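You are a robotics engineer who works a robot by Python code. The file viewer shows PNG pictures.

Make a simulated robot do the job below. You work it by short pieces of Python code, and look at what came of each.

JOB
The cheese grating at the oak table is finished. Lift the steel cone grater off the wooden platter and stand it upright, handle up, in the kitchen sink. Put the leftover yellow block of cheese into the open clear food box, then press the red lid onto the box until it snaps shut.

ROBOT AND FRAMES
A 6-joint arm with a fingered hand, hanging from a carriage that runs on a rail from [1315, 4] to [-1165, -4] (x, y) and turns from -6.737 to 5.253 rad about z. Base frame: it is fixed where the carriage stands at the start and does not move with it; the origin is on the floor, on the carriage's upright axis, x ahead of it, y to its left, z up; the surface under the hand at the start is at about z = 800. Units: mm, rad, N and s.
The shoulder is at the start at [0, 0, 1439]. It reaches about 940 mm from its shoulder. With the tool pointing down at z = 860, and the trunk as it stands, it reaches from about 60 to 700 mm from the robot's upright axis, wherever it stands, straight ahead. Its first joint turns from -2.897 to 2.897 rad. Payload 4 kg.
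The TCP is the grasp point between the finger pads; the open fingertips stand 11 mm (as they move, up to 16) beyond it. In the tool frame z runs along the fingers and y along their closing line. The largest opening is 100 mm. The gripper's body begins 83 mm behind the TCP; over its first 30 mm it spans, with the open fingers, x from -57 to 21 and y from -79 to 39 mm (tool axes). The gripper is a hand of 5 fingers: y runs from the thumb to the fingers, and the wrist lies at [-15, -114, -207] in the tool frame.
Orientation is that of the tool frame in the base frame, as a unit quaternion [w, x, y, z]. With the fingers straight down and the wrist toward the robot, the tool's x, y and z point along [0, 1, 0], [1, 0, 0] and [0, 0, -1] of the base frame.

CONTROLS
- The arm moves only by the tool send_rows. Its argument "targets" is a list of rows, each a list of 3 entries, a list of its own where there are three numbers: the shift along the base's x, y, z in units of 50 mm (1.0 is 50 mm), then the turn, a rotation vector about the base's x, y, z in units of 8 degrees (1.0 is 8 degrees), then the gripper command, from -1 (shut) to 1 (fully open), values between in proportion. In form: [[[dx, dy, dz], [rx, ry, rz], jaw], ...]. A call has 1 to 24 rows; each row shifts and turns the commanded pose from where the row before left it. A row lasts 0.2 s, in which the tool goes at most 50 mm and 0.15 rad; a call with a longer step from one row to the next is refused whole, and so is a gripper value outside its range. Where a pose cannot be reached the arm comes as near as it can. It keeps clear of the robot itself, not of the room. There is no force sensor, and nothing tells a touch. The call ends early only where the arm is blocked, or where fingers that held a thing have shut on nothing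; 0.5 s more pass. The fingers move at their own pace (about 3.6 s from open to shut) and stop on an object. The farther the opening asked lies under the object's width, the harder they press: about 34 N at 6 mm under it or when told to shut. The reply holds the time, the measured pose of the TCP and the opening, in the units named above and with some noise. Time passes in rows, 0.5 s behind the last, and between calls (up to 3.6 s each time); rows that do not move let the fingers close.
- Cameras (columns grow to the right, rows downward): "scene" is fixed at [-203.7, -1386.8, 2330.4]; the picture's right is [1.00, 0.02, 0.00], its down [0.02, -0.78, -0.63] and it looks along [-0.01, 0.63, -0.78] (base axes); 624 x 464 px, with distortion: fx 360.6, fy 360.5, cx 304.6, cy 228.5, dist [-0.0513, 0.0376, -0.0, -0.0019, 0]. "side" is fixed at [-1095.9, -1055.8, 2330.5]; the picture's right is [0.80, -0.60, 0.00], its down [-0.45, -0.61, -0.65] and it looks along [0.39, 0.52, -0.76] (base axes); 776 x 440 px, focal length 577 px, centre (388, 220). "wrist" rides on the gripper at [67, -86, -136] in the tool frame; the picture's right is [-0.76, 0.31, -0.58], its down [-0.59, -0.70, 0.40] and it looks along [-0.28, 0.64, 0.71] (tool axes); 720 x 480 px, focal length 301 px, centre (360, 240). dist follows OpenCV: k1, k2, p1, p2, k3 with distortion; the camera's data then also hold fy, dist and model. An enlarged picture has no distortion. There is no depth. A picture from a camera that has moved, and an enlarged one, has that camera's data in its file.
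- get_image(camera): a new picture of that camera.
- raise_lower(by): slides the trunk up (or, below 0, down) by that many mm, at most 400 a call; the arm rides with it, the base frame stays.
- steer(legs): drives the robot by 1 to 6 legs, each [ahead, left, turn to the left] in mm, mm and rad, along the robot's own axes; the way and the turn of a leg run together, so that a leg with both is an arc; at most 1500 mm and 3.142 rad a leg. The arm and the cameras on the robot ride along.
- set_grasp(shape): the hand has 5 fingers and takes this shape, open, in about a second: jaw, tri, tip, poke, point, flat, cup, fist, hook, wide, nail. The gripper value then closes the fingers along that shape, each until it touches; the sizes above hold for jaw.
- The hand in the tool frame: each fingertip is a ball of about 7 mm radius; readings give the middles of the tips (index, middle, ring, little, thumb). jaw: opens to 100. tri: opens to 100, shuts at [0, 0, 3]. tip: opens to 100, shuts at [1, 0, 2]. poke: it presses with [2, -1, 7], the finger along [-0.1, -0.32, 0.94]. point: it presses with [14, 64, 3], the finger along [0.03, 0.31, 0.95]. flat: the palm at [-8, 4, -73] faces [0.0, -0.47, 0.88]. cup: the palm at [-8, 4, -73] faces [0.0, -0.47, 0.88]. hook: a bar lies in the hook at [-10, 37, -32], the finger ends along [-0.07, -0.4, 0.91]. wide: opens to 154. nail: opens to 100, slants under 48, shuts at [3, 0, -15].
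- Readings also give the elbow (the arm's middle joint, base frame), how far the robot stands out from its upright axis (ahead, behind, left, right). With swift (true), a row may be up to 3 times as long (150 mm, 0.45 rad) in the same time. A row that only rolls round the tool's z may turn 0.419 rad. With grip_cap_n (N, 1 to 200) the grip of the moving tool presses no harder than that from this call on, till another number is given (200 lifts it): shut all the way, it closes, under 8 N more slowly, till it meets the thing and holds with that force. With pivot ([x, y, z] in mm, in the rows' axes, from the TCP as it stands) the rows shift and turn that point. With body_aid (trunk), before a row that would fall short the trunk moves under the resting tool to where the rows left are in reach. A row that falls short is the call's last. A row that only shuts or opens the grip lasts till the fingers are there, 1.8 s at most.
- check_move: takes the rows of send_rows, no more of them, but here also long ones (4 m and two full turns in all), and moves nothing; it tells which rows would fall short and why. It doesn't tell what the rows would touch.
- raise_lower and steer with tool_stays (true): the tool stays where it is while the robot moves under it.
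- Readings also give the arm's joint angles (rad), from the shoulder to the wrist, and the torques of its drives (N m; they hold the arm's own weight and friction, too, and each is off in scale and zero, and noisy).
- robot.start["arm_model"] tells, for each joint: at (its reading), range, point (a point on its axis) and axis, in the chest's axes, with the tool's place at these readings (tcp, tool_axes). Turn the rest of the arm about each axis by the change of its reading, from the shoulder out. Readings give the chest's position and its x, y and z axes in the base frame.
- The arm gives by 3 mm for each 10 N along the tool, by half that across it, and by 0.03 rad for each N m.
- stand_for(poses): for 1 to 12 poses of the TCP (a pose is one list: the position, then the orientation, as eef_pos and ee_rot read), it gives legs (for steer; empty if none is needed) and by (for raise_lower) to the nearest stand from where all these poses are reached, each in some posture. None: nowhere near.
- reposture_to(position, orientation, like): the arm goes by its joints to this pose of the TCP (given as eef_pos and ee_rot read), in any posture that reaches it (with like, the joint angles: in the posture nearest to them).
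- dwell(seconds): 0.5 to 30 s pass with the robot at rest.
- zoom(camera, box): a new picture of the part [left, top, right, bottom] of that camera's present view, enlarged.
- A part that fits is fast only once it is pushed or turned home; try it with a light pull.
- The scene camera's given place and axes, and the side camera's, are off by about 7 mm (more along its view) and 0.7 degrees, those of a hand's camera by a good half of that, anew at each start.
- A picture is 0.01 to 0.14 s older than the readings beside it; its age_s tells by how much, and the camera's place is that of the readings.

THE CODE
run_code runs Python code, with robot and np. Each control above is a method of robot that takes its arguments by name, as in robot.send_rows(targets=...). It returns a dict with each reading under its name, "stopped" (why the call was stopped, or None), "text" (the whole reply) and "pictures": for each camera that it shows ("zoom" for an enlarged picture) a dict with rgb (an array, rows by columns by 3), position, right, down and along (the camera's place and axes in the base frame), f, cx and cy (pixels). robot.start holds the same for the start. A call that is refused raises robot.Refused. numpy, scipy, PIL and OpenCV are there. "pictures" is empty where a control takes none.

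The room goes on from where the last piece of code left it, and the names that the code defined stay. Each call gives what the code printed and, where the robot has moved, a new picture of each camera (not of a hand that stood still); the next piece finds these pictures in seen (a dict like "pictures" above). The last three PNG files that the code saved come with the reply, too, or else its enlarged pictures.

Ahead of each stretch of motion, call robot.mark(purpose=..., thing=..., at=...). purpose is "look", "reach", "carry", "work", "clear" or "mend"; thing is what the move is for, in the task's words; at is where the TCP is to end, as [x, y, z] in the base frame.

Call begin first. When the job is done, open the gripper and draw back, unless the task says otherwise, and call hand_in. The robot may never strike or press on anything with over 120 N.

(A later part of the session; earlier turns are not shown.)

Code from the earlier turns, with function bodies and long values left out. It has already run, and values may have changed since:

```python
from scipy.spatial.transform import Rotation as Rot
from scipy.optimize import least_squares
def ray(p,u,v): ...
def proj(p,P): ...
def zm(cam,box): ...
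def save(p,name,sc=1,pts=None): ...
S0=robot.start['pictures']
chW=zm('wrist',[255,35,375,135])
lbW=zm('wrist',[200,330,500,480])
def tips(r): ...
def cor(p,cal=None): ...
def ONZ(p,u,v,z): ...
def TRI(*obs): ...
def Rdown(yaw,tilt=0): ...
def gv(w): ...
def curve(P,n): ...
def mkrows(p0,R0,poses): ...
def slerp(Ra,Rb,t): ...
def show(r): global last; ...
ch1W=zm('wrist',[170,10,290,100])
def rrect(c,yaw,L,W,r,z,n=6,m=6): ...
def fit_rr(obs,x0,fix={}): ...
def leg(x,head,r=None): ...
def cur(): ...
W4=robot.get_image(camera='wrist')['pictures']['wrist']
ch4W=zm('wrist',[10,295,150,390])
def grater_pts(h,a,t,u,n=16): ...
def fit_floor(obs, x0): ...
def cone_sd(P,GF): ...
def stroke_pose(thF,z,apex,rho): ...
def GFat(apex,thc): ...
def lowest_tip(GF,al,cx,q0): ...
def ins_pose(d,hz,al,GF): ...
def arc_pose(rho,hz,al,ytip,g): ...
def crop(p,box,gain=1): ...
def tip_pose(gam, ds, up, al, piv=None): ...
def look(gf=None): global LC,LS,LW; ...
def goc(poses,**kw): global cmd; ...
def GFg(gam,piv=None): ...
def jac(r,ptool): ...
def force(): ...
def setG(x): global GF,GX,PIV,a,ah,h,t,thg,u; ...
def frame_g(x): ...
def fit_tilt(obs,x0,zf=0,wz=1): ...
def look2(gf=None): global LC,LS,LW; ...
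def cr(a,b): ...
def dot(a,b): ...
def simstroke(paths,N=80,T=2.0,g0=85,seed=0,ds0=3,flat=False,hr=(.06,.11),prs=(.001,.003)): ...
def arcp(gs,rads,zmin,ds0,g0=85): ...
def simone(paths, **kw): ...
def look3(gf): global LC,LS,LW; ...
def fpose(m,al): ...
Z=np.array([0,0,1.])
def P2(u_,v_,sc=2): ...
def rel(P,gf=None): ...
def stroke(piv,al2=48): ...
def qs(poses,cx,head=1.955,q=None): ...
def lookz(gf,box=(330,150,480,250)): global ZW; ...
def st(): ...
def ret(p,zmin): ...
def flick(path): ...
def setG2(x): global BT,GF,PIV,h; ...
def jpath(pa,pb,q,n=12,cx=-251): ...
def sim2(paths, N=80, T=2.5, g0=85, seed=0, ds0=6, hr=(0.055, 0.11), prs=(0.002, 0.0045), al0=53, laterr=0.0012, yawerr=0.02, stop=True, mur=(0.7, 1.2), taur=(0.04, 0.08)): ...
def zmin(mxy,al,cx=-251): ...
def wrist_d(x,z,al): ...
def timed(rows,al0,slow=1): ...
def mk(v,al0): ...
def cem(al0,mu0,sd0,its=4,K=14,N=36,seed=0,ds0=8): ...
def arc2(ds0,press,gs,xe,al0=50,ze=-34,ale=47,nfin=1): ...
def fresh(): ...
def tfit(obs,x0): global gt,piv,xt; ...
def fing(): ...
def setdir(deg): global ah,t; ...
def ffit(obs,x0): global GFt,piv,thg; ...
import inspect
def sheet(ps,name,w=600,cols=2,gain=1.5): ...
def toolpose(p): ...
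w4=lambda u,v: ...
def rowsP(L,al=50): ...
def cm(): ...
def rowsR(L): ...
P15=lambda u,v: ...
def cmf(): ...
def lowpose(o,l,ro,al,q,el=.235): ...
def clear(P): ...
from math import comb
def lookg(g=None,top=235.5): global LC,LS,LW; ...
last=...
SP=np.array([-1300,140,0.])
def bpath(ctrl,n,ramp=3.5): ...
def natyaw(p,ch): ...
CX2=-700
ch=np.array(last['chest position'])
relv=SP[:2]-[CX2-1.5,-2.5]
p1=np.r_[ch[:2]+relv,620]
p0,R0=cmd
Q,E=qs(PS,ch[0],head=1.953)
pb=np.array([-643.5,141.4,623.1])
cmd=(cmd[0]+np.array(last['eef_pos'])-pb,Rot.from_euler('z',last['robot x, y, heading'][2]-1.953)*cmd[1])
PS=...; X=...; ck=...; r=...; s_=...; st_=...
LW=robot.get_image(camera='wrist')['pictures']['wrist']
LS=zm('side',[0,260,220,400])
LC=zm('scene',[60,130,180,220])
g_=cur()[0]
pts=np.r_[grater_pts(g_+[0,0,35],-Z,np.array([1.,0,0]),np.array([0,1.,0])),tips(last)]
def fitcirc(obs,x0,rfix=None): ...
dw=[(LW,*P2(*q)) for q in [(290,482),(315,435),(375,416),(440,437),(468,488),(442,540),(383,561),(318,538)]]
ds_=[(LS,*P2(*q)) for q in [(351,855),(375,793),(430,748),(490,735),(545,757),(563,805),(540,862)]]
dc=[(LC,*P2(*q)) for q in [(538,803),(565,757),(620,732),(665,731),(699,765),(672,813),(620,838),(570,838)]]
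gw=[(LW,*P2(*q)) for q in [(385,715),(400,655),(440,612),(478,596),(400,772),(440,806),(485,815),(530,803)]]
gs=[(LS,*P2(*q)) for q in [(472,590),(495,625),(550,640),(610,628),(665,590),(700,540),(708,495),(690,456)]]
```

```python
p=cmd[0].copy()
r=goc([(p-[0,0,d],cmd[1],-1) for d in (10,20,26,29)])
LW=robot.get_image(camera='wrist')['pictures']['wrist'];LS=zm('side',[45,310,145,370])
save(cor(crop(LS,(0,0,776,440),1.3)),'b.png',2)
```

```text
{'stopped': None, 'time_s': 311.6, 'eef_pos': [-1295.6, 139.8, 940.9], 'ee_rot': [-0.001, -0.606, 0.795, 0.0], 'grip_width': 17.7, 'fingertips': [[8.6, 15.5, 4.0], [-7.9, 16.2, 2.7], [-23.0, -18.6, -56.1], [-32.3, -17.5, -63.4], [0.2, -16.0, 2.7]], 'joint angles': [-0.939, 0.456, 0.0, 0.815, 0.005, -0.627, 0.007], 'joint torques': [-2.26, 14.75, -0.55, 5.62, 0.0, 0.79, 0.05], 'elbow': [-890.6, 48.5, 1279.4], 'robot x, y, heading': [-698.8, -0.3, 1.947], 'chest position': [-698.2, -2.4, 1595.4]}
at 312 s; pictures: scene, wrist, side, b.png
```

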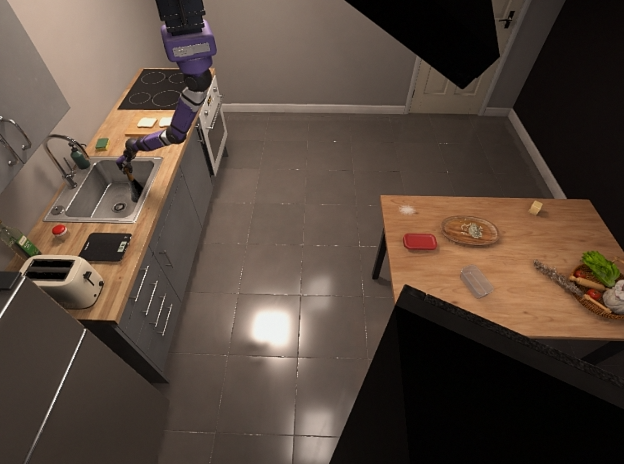

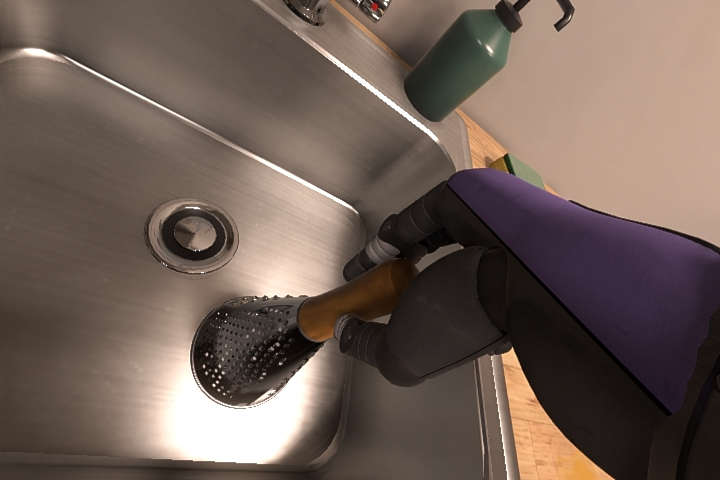

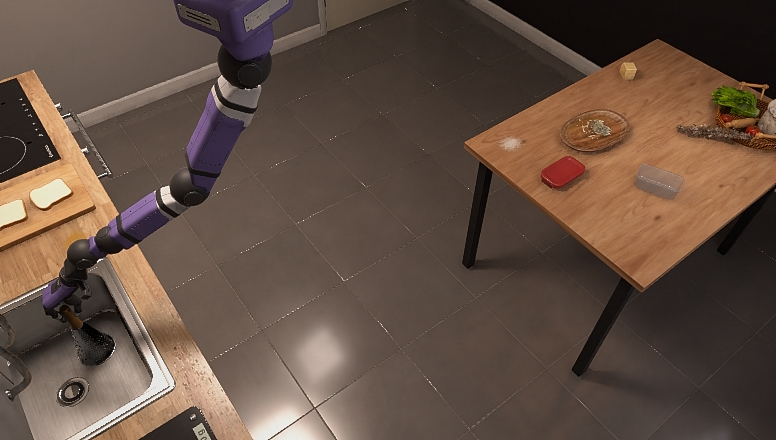

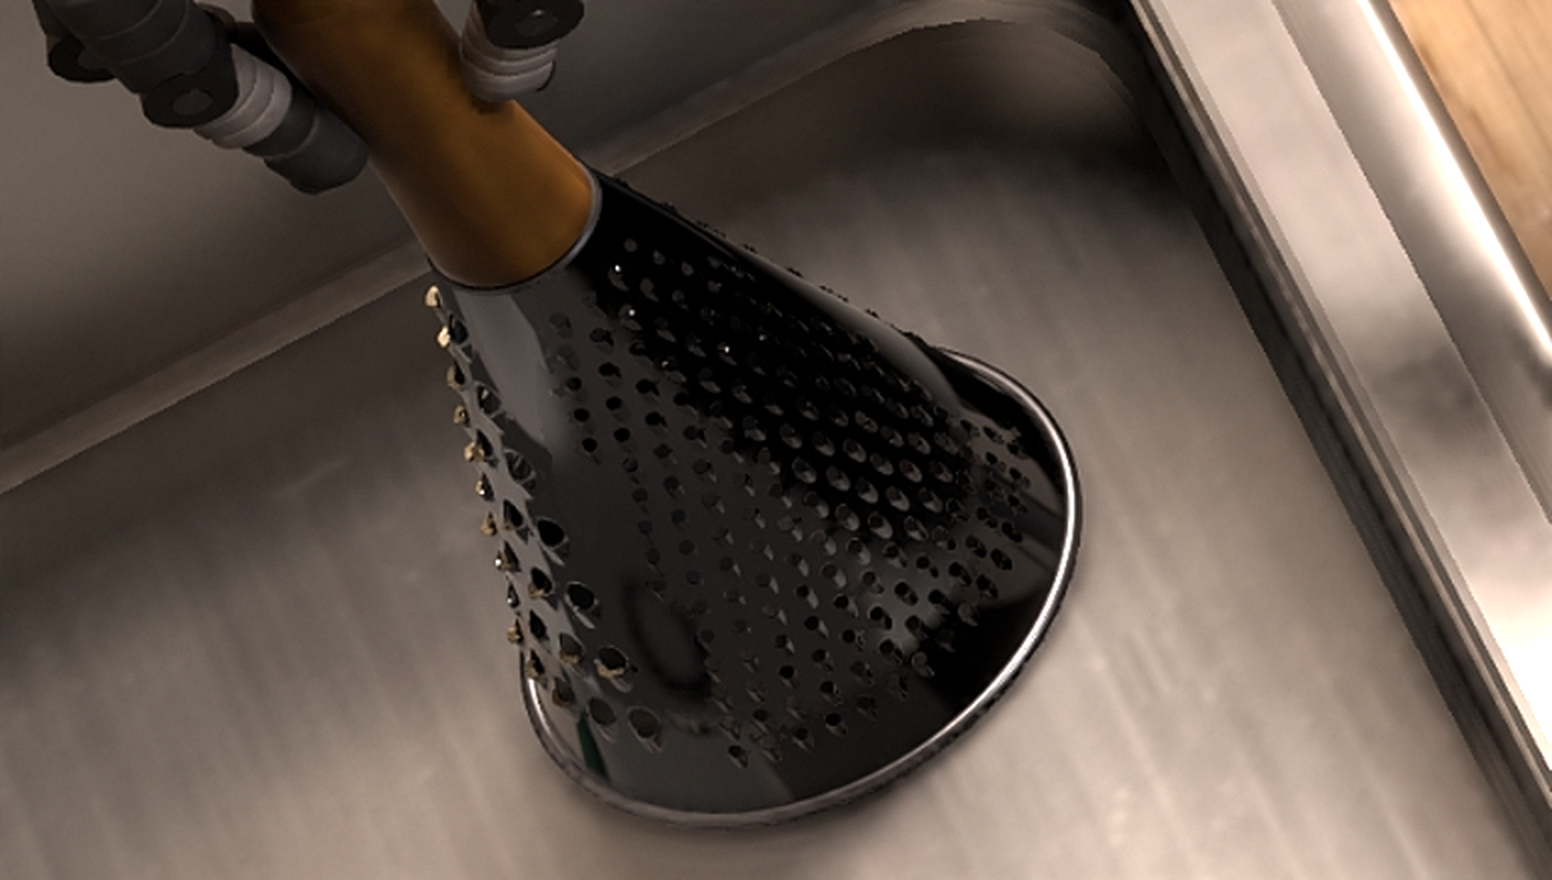

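```python
def zat(cam,P,hw):
    u_,v_=proj(cor(S0[cam]),np.array(P,float))[0];hh=hw*(440/776 if cam=='side' else 464/624);return zm(cam,[u_-hw,v_-hh,u_+hw,v_+hh])
L_S=zat('side',[365,-205,810],40);L_C=zat('scene',[365,-205,810],26)
save(crop(L_S,(0,0,776,440),1.5),'a.png',2);save(crop(L_C,(0,0,624,464),1.5),'b.png',2);save(crop(lbW,(0,0,720,480),1.5),'c.png',2)
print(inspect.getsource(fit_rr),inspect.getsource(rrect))
```

```text
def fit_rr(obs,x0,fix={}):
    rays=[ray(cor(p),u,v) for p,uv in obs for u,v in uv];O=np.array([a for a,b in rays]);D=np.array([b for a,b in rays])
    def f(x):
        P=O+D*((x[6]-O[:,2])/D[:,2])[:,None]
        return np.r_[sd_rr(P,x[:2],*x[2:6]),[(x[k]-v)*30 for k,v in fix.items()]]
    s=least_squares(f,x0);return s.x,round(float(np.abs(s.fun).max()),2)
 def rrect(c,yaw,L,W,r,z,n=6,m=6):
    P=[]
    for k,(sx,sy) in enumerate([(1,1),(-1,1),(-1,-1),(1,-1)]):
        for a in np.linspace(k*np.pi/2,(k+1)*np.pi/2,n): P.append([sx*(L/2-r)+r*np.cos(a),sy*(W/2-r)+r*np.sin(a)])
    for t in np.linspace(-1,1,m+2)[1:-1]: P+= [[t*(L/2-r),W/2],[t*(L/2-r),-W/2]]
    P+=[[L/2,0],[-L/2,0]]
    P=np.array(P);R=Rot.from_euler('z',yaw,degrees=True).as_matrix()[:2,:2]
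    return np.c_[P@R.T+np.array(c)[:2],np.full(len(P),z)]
at 312 s; pictures: a.png, b.png, c.png
```

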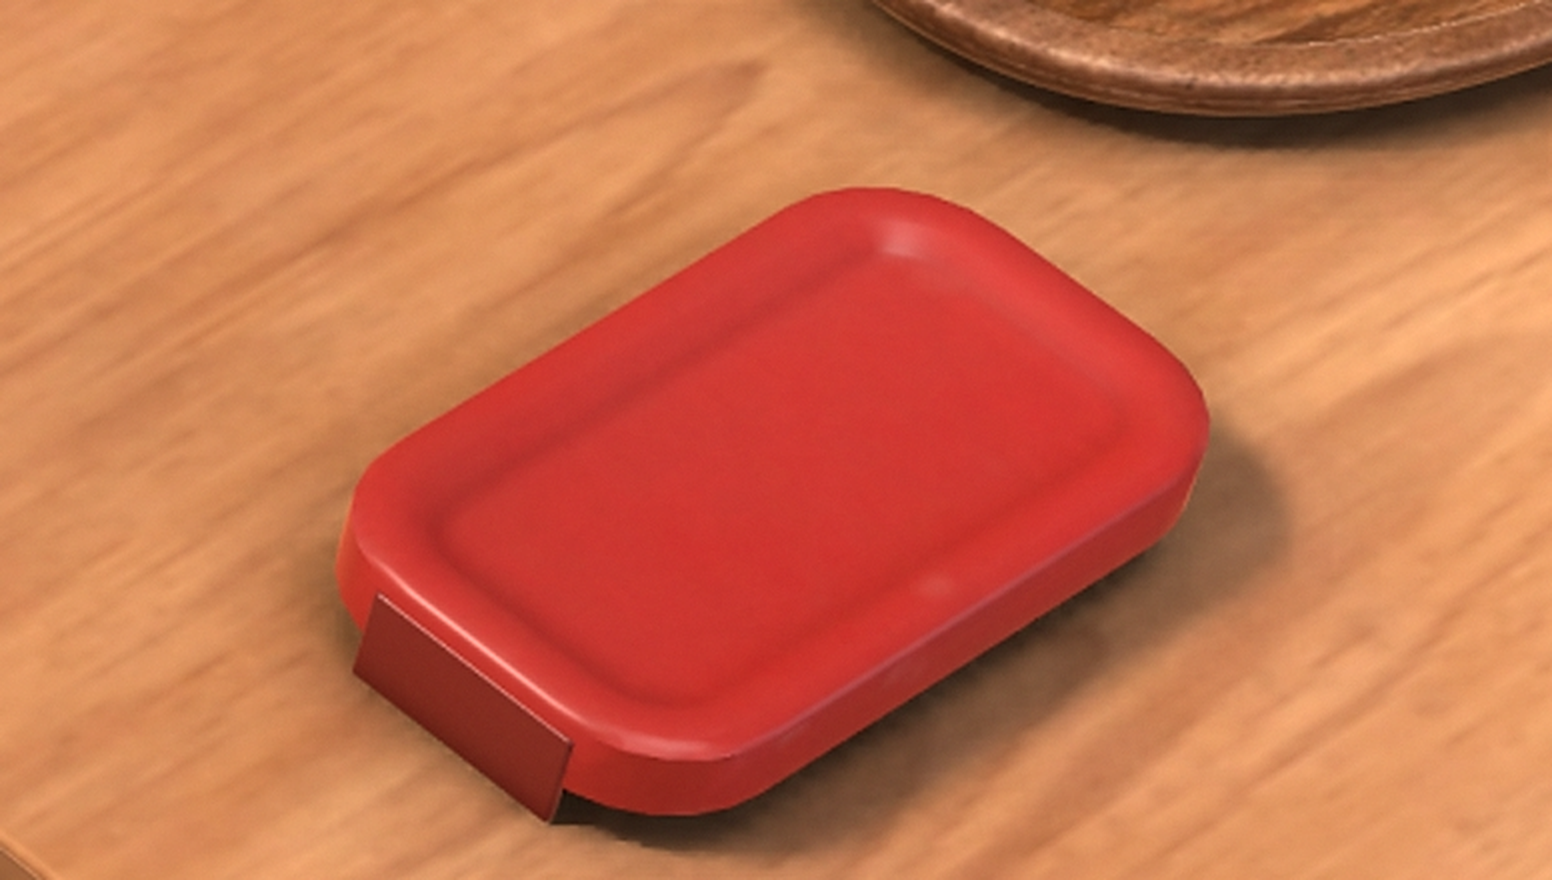

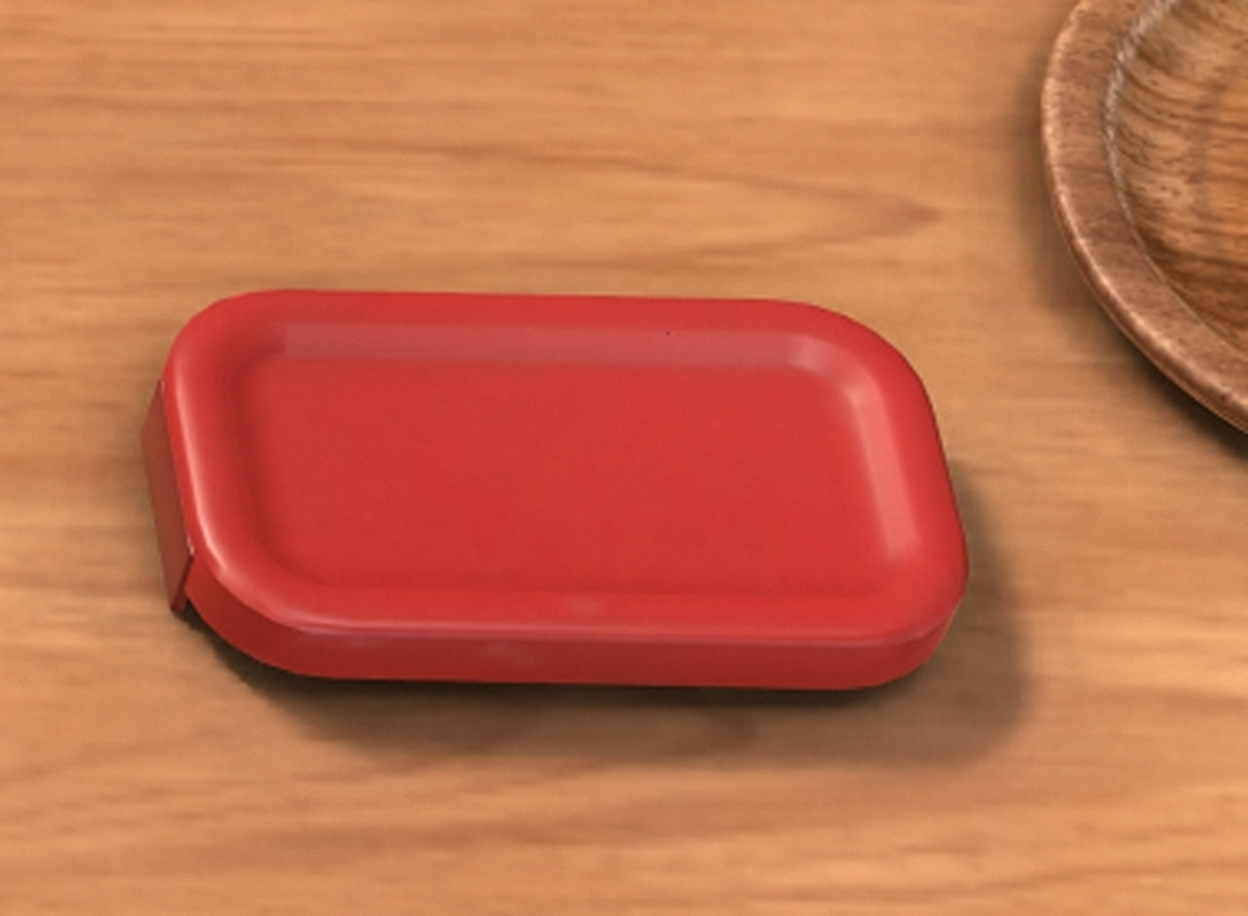

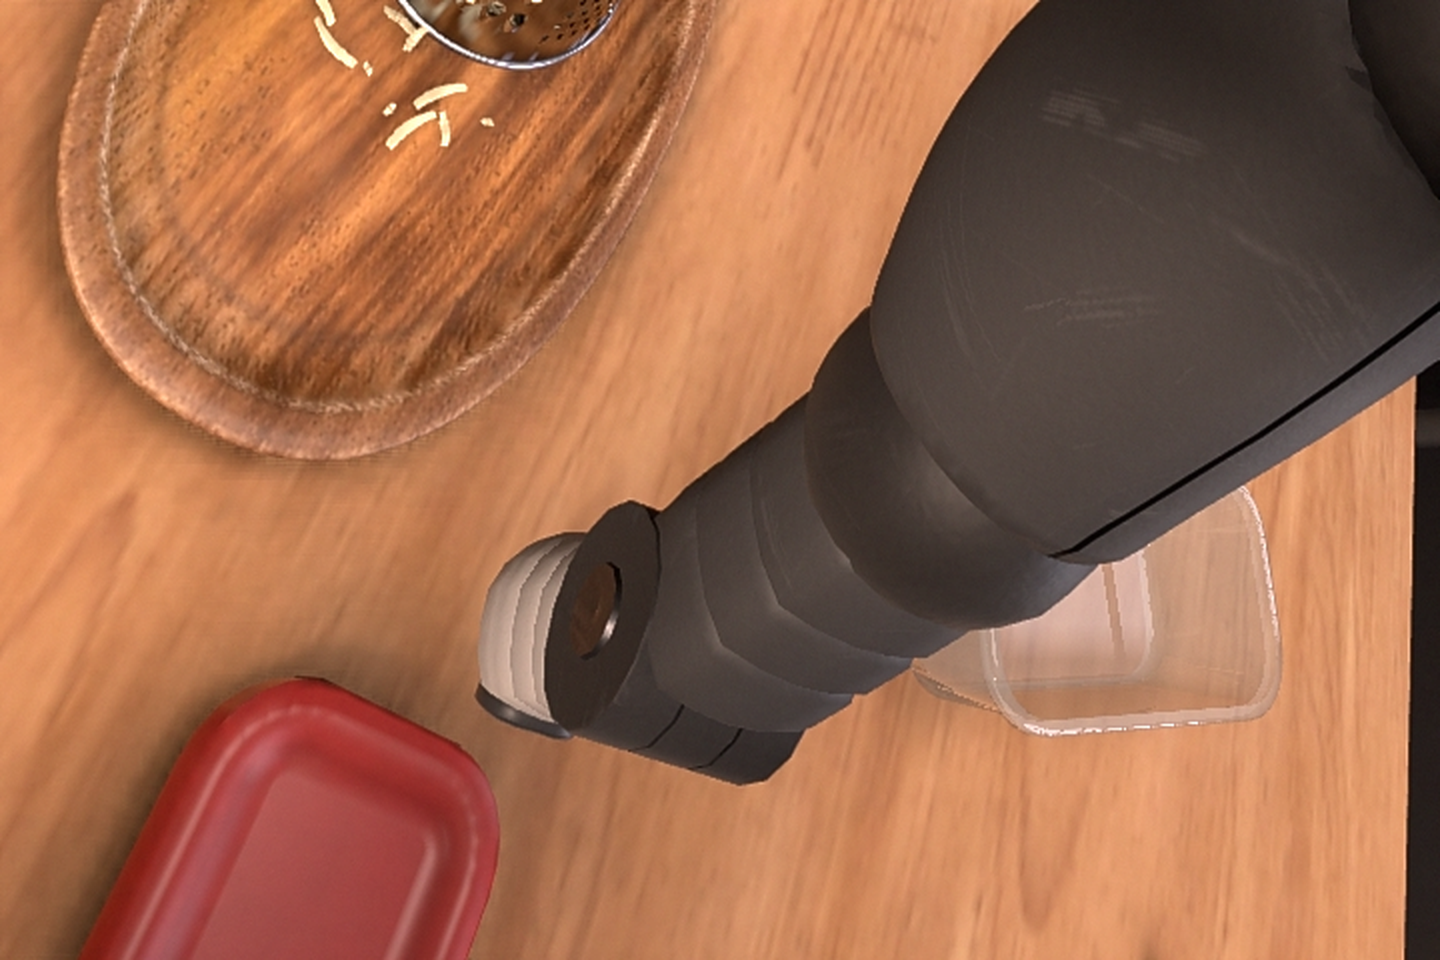

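```python
pp2=lambda L:[P2(*q) for q in L]
topS=pp2([(356,497),(385,456),(470,403),(600,323),(730,243),(800,202),(865,187),(935,196),(1000,230),(1080,293),(1160,356),(1200,395),(1210,425),(1195,465),(1160,490),(1050,558),(900,654),(780,732),(720,758),(660,757),(600,740)])
topC=pp2([(168,360),(195,315),(245,293),(300,290),(500,294),(750,299),(820,305),(880,337),(922,382),(945,470),(965,555),(965,595),(935,628),(880,643),(700,640),(500,636),(330,633),(260,612)])
xl,e1=fit_rr([(L_S,topS),(L_C,topC)],[365,-205,0,165,97,25,820]);print(xl,e1)
botS=pp2([(338,570),(350,612),(580,797),(630,812),(690,815),(745,800),(850,733),(1000,637),(1130,555),(1175,522)])
botC=pp2([(200,615),(240,650),(290,672),(340,679),(550,683),(800,689),(865,688),(910,672),(940,645)])
xl2,e2=fit_rr([(L_S,botS),(L_C,botC)],np.r_[xl[:6],808],{3:xl[3],4:xl[4]});print(xl2,e2)
for a1,a2 in [((380,594),(162,380)),((571,742),(191,549)),((549,824),(174,611)),((354,670),(141,438))]:
    print(TRI((L_S,*P2(*a1)),(L_C,*P2(*a2))))
C_S=zat('side',[1051,38,826],22);C_C=zat('scene',[1051,38,826],16)
B_S=zat('side',[568.7,-469.2,835],40);B_C=zat('scene',[568.7,-469.2,835],28)
save(crop(C_S,(0,0,776,440),1.3),'a.png',2);save(crop(C_C,(0,0,624,464),1.3),'b.png',2)
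save(cor(crop(B_S,(0,0,776,440),1.4)),'c.png',2,np.r_[rrect([568.7,-469.2],-67.5,162,91,25,859),rrect([568.7,-469.2],-67.5,143.5,73.5,18,801)])
```

```text
[ 346.565 -218.497    0.252  167.369   95.789   26.065  824.294] 1.46
[ 347.104 -218.578    0.143  167.369   95.789   27.227  807.891] 0.69
(array([ 261.529, -195.122,  821.579]), [0.1, 0.1])
(array([ 260.829, -243.98 ,  822.883]), [0.3, 0.3])
(array([ 261.636, -244.373,  800.383]), [0.3, 0.3])
(array([ 261.284, -194.759,  800.283]), [0.4, 0.4])
at 312 s; pictures: a.png, b.png, c.png
```

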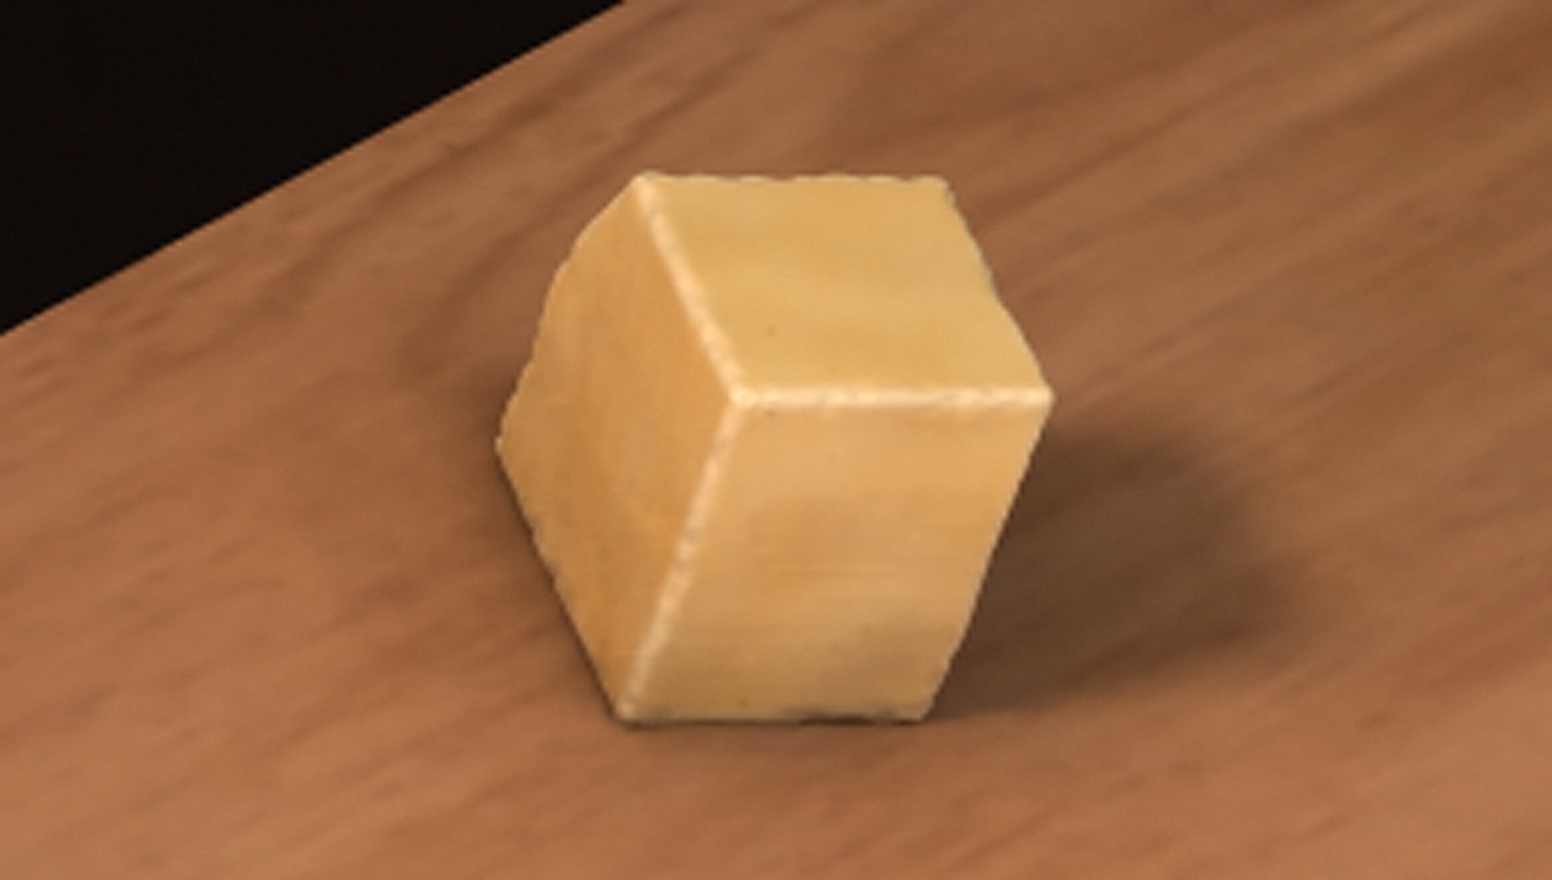

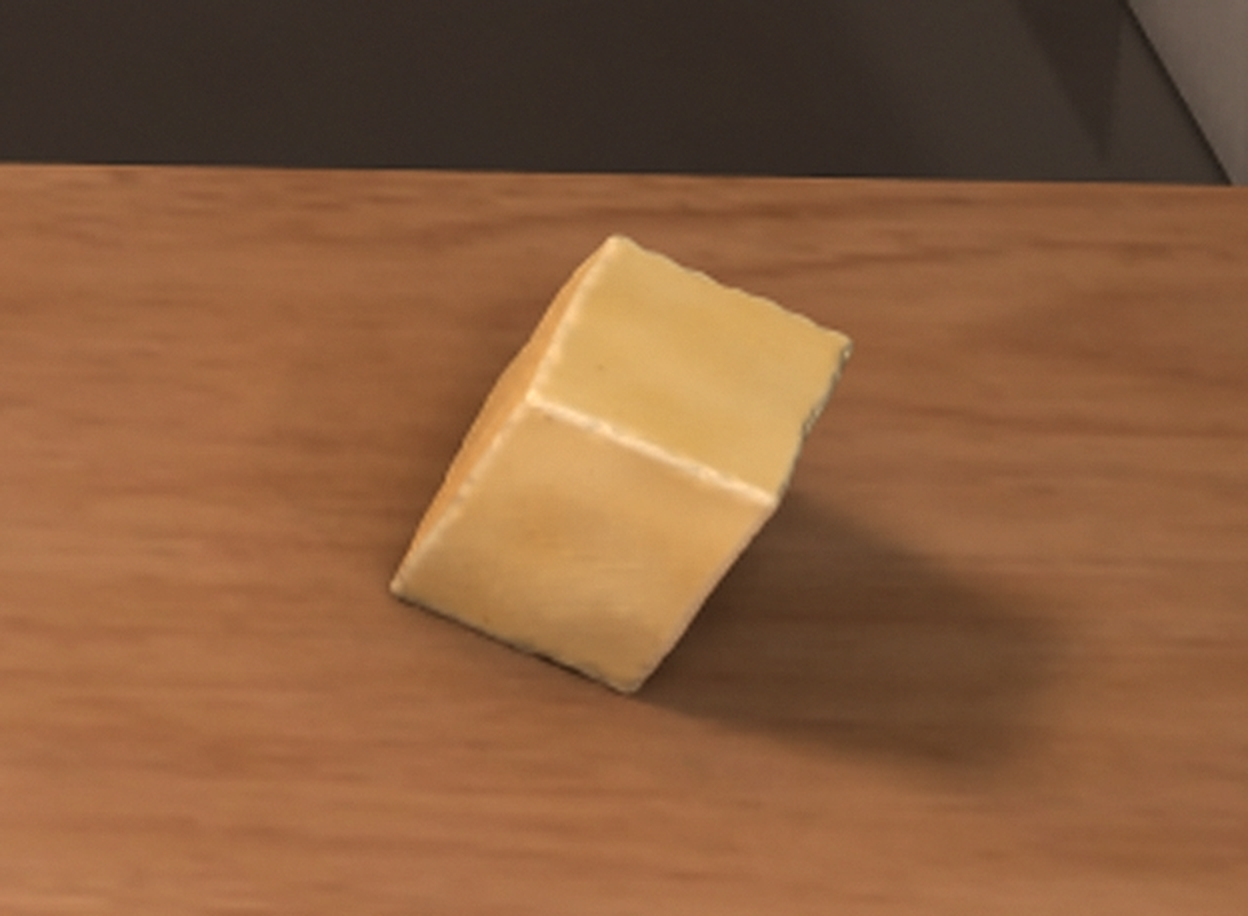

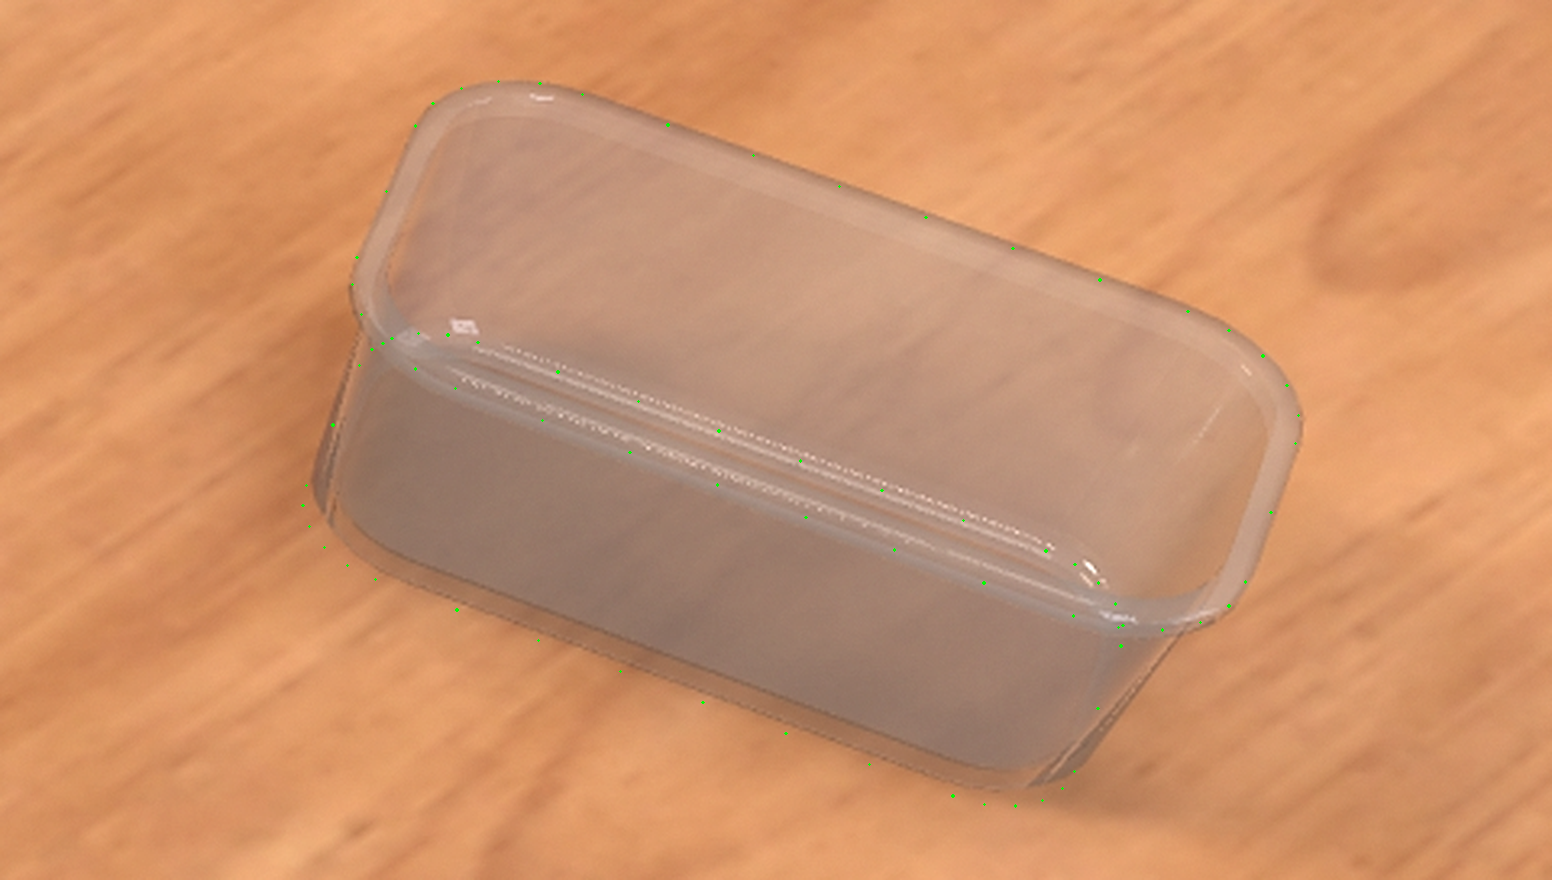

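```python
CC={}
for k,a1,a2 in [('A',(643,177),(615,238)),('B',(944,180),(849,341)),('C',(1050,396),(775,500)),('D',(738,399),(533,399)),('Db',(620,720),(393,590)),('Cb',(925,716),(631,692))]:
    CC[k]=TRI((C_S,*P2(*a1)),(C_C,*P2(*a2)));print(k,CC[k])
Ab=ONZ(C_S,*P2(497,445),801);print(Ab)
e_l=(CC['A'][0]+CC['B'][0]-CC['C'][0]-CC['D'][0]);e_l[2]=0;e_l/=np.linalg.norm(e_l);e_w=np.cross(e_l,Z);print(np.degrees(np.arctan2(e_l[1],e_l[0])))
o=CC['D'][0]
for k in CC: print(k,((CC[k][0]-o)@e_l).round(1),((CC[k][0]-o)@e_w).round(1))
print((Ab-o)@e_l,(Ab-o)@e_w)
for q_ in [(612,205),(580,240),(550,290),(535,355),(512,402)]:
    O_,d_=ray(cor(C_S),*P2(*q_));X_=O_+d_*((o-O_)@e_w)/(d_@e_w);print(((X_-o)@e_l).round(1),X_[2].round(1))
sheet([chW,ch1W,ch4W,W4],'a.png',720,gain=1.1)
```

```text
A (array([1047.693,   68.566,  852.797]), [0.0, 0.0])
B (array([1080.235,   43.155,  853.12 ]), [0.1, 0.1])
C (array([1052.389,    3.525,  852.084]), [0.2, 0.2])
D (array([1019.821,   29.509,  850.216]), [0.0, 0.0])
Db (array([1018.193,   28.22 ,  799.307]), [0.2, 0.2])
Cb (array([1052.053,    3.174,  800.083]), [0.2, 0.2])
[1053.744   78.392  801.   ]
54.69805091200318
A 48.0 0.2
B 46.0 41.4
C -2.4 41.6
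D 0.0 0.0
Db -2.0 -0.6
Cb -2.9 41.5
59.4976748166933 -0.5639325729451756
53.3 844.7
58.5 835.4
61.7 825.0
59.3 816.1
60.8 807.2
at 312 s; pictures: a.png
```

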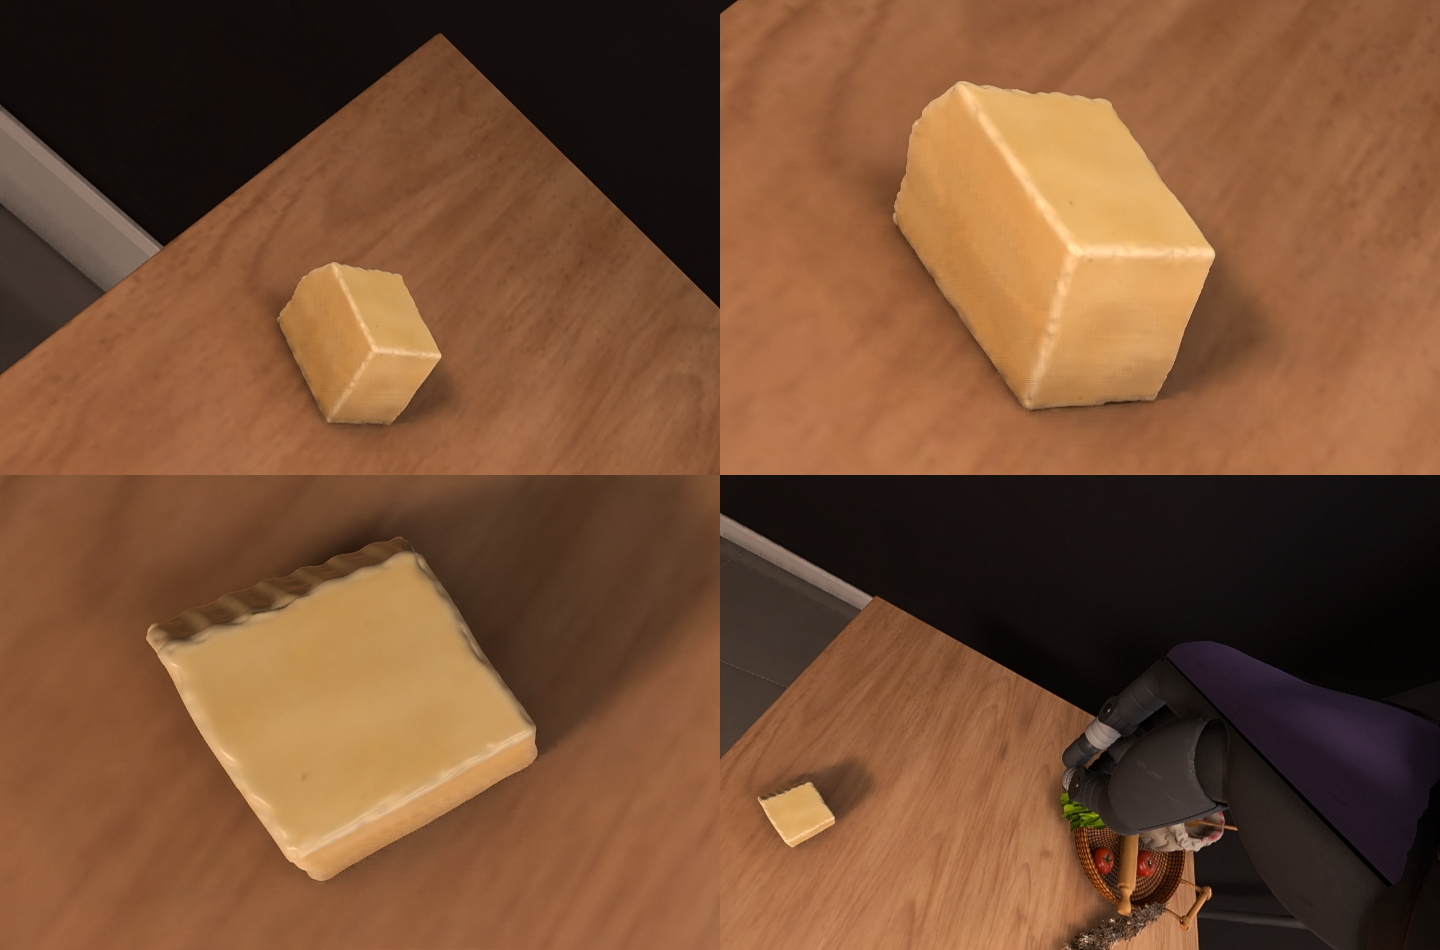

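```python
CH=np.array([1053.5,41.2,839]);RC=Rdown(-35.5);CX3=590;H3=-.70
ch=np.array(last['chest position']);h0=last['robot x, y, heading'][2];Hh=Rot.from_euler('z',h0-H3)
p1=Hh.apply(np.r_[CH[:2]-[CX3,2],0])+np.r_[ch[:2],1000];R1=Hh*RC;p0,R0=cmd;g_=gv(68)
X,s_,st_=bpath([p0+[0,0,3],p0+[0,0,110],p0+[40,10,95],p1],10,2)
PS=[(x,slerp(R0,R1,np.clip((k-.25)/.75,0,1)),g_) for x,k in zip(X,s_)]
for P_ in PS: print(P_[0].round())
Q,E=qs(PS,ch[0],head=h0);
rows=mkrows(*cmd,PS);print(max(np.linalg.norm(a[1]) for a in rows)*8*np.pi/180,robot.check_move(targets=rows)['text'][:80]);print(leg(CX3,H3))
```

```text
[-1300.   140.   953.]
[-1297.   141.   979.]
[-1288.   143.  1005.]
[-1267.   148.  1020.]
[-1241.   155.  1023.]
[-1215.   161.  1020.]
[-1189.   167.  1015.]
[-1163.   174.  1009.]
[-1138.   180.  1003.]
[-1125.   183.  1000.]
0.12593449376055404 every row is in reach
fingertips at the last pose, as now bent (base frame): [[-
[1431.5065142983365, -1022.6138615965384, -2.6470000000000002]
at 312 s; pictures: scene, wrist, side
```

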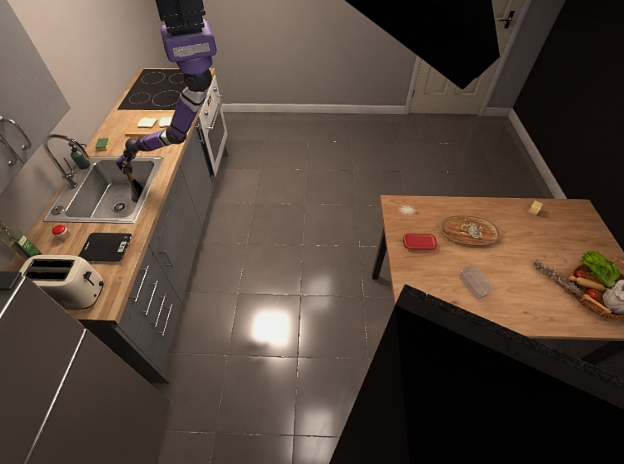

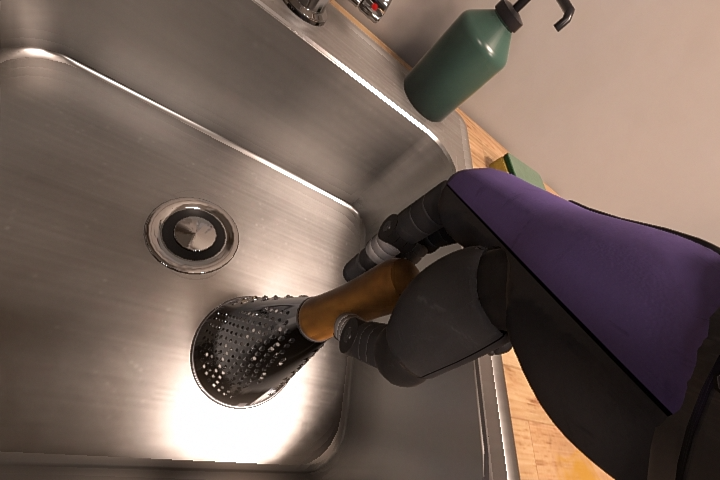

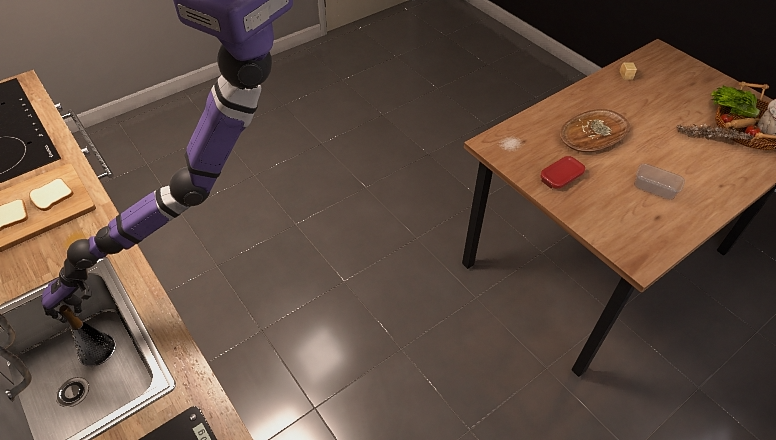

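```python
robot.mark(purpose='clear',thing='steel cone grater',at=p1.tolist())
r=goc([(p0,R0,gv(46))]+PS)
if not r['stopped']:
    x0=last['robot x, y, heading'][0];xm=(x0+CX3)/2;hm=(h0+H3)/2
    legs=[leg(xm,hm),leg(CX3,H3,{'robot x, y, heading':[xm,0,hm]})]
    robot.mark(purpose='reach',thing='yellow block of cheese',at=CH.tolist())
    r=robot.steer(legs=legs);show(r);cmd=cur()
LS=zm('side',[0,260,220,400]);save(crop(LS,(0,0,776,440),1.3),'b.png',1.5)
LW=robot.get_image(camera='wrist')['pictures']['wrist'];save(cor(LW),'a.png',2,np.array([v[0] for v in CC.values()]+[Ab]))
```

```text
{'stopped': None, 'time_s': 315.1, 'eef_pos': [-1119.8, 183.1, 1003.2], 'ee_rot': [-0.001, -0.223, 0.975, -0.002], 'grip_width': 68.3, 'fingertips': [[8.1, 41.4, 3.6], [-8.8, 40.4, 4.3], [-24.1, -16.8, -41.4], [-33.1, -15.4, -48.8], [0.1, -42.4, 3.1]], 'joint angles': [-1.143, 0.106, 0.0, 1.52, 1.133, -0.955, -0.08], 'joint torques': [-1.86, 9.8, -0.03, 6.02, -0.18, 0.83, -0.04], 'elbow': [-776.8, 1.5, 1230.7], 'robot x, y, heading': [-698.8, -0.3, 1.947], 'chest position': [-698.2, -2.4, 1595.3]}
{'stopped': None, 'time_s': 322.5, 'eef_pos': [1069.7, 49.8, 1001.9], 'ee_rot': [-0.003, 0.884, 0.467, 0.0], 'grip_width': 68.3, 'fingertips': [[8.1, 41.4, 3.6], [-8.8, 40.4, 4.3], [-24.1, -16.8, -41.4], [-33.1, -15.4, -48.8], [0.1, -42.4, 3.1]], 'joint angles': [-1.143, 0.108, 0.0, 1.518, 1.134, -0.955, -0.084], 'joint torques': [-2.43, 9.3, 0.09, 5.95, -0.13, 0.84, -0.03], 'elbow': [682.0, 38.6, 1232.9], 'robot x, y, heading': [608.4, -0.4, -0.677], 'chest position': [611.1, 2.4, 1596.2]}
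at 322 s; pictures: scene, wrist, side, b.png, a.png
```

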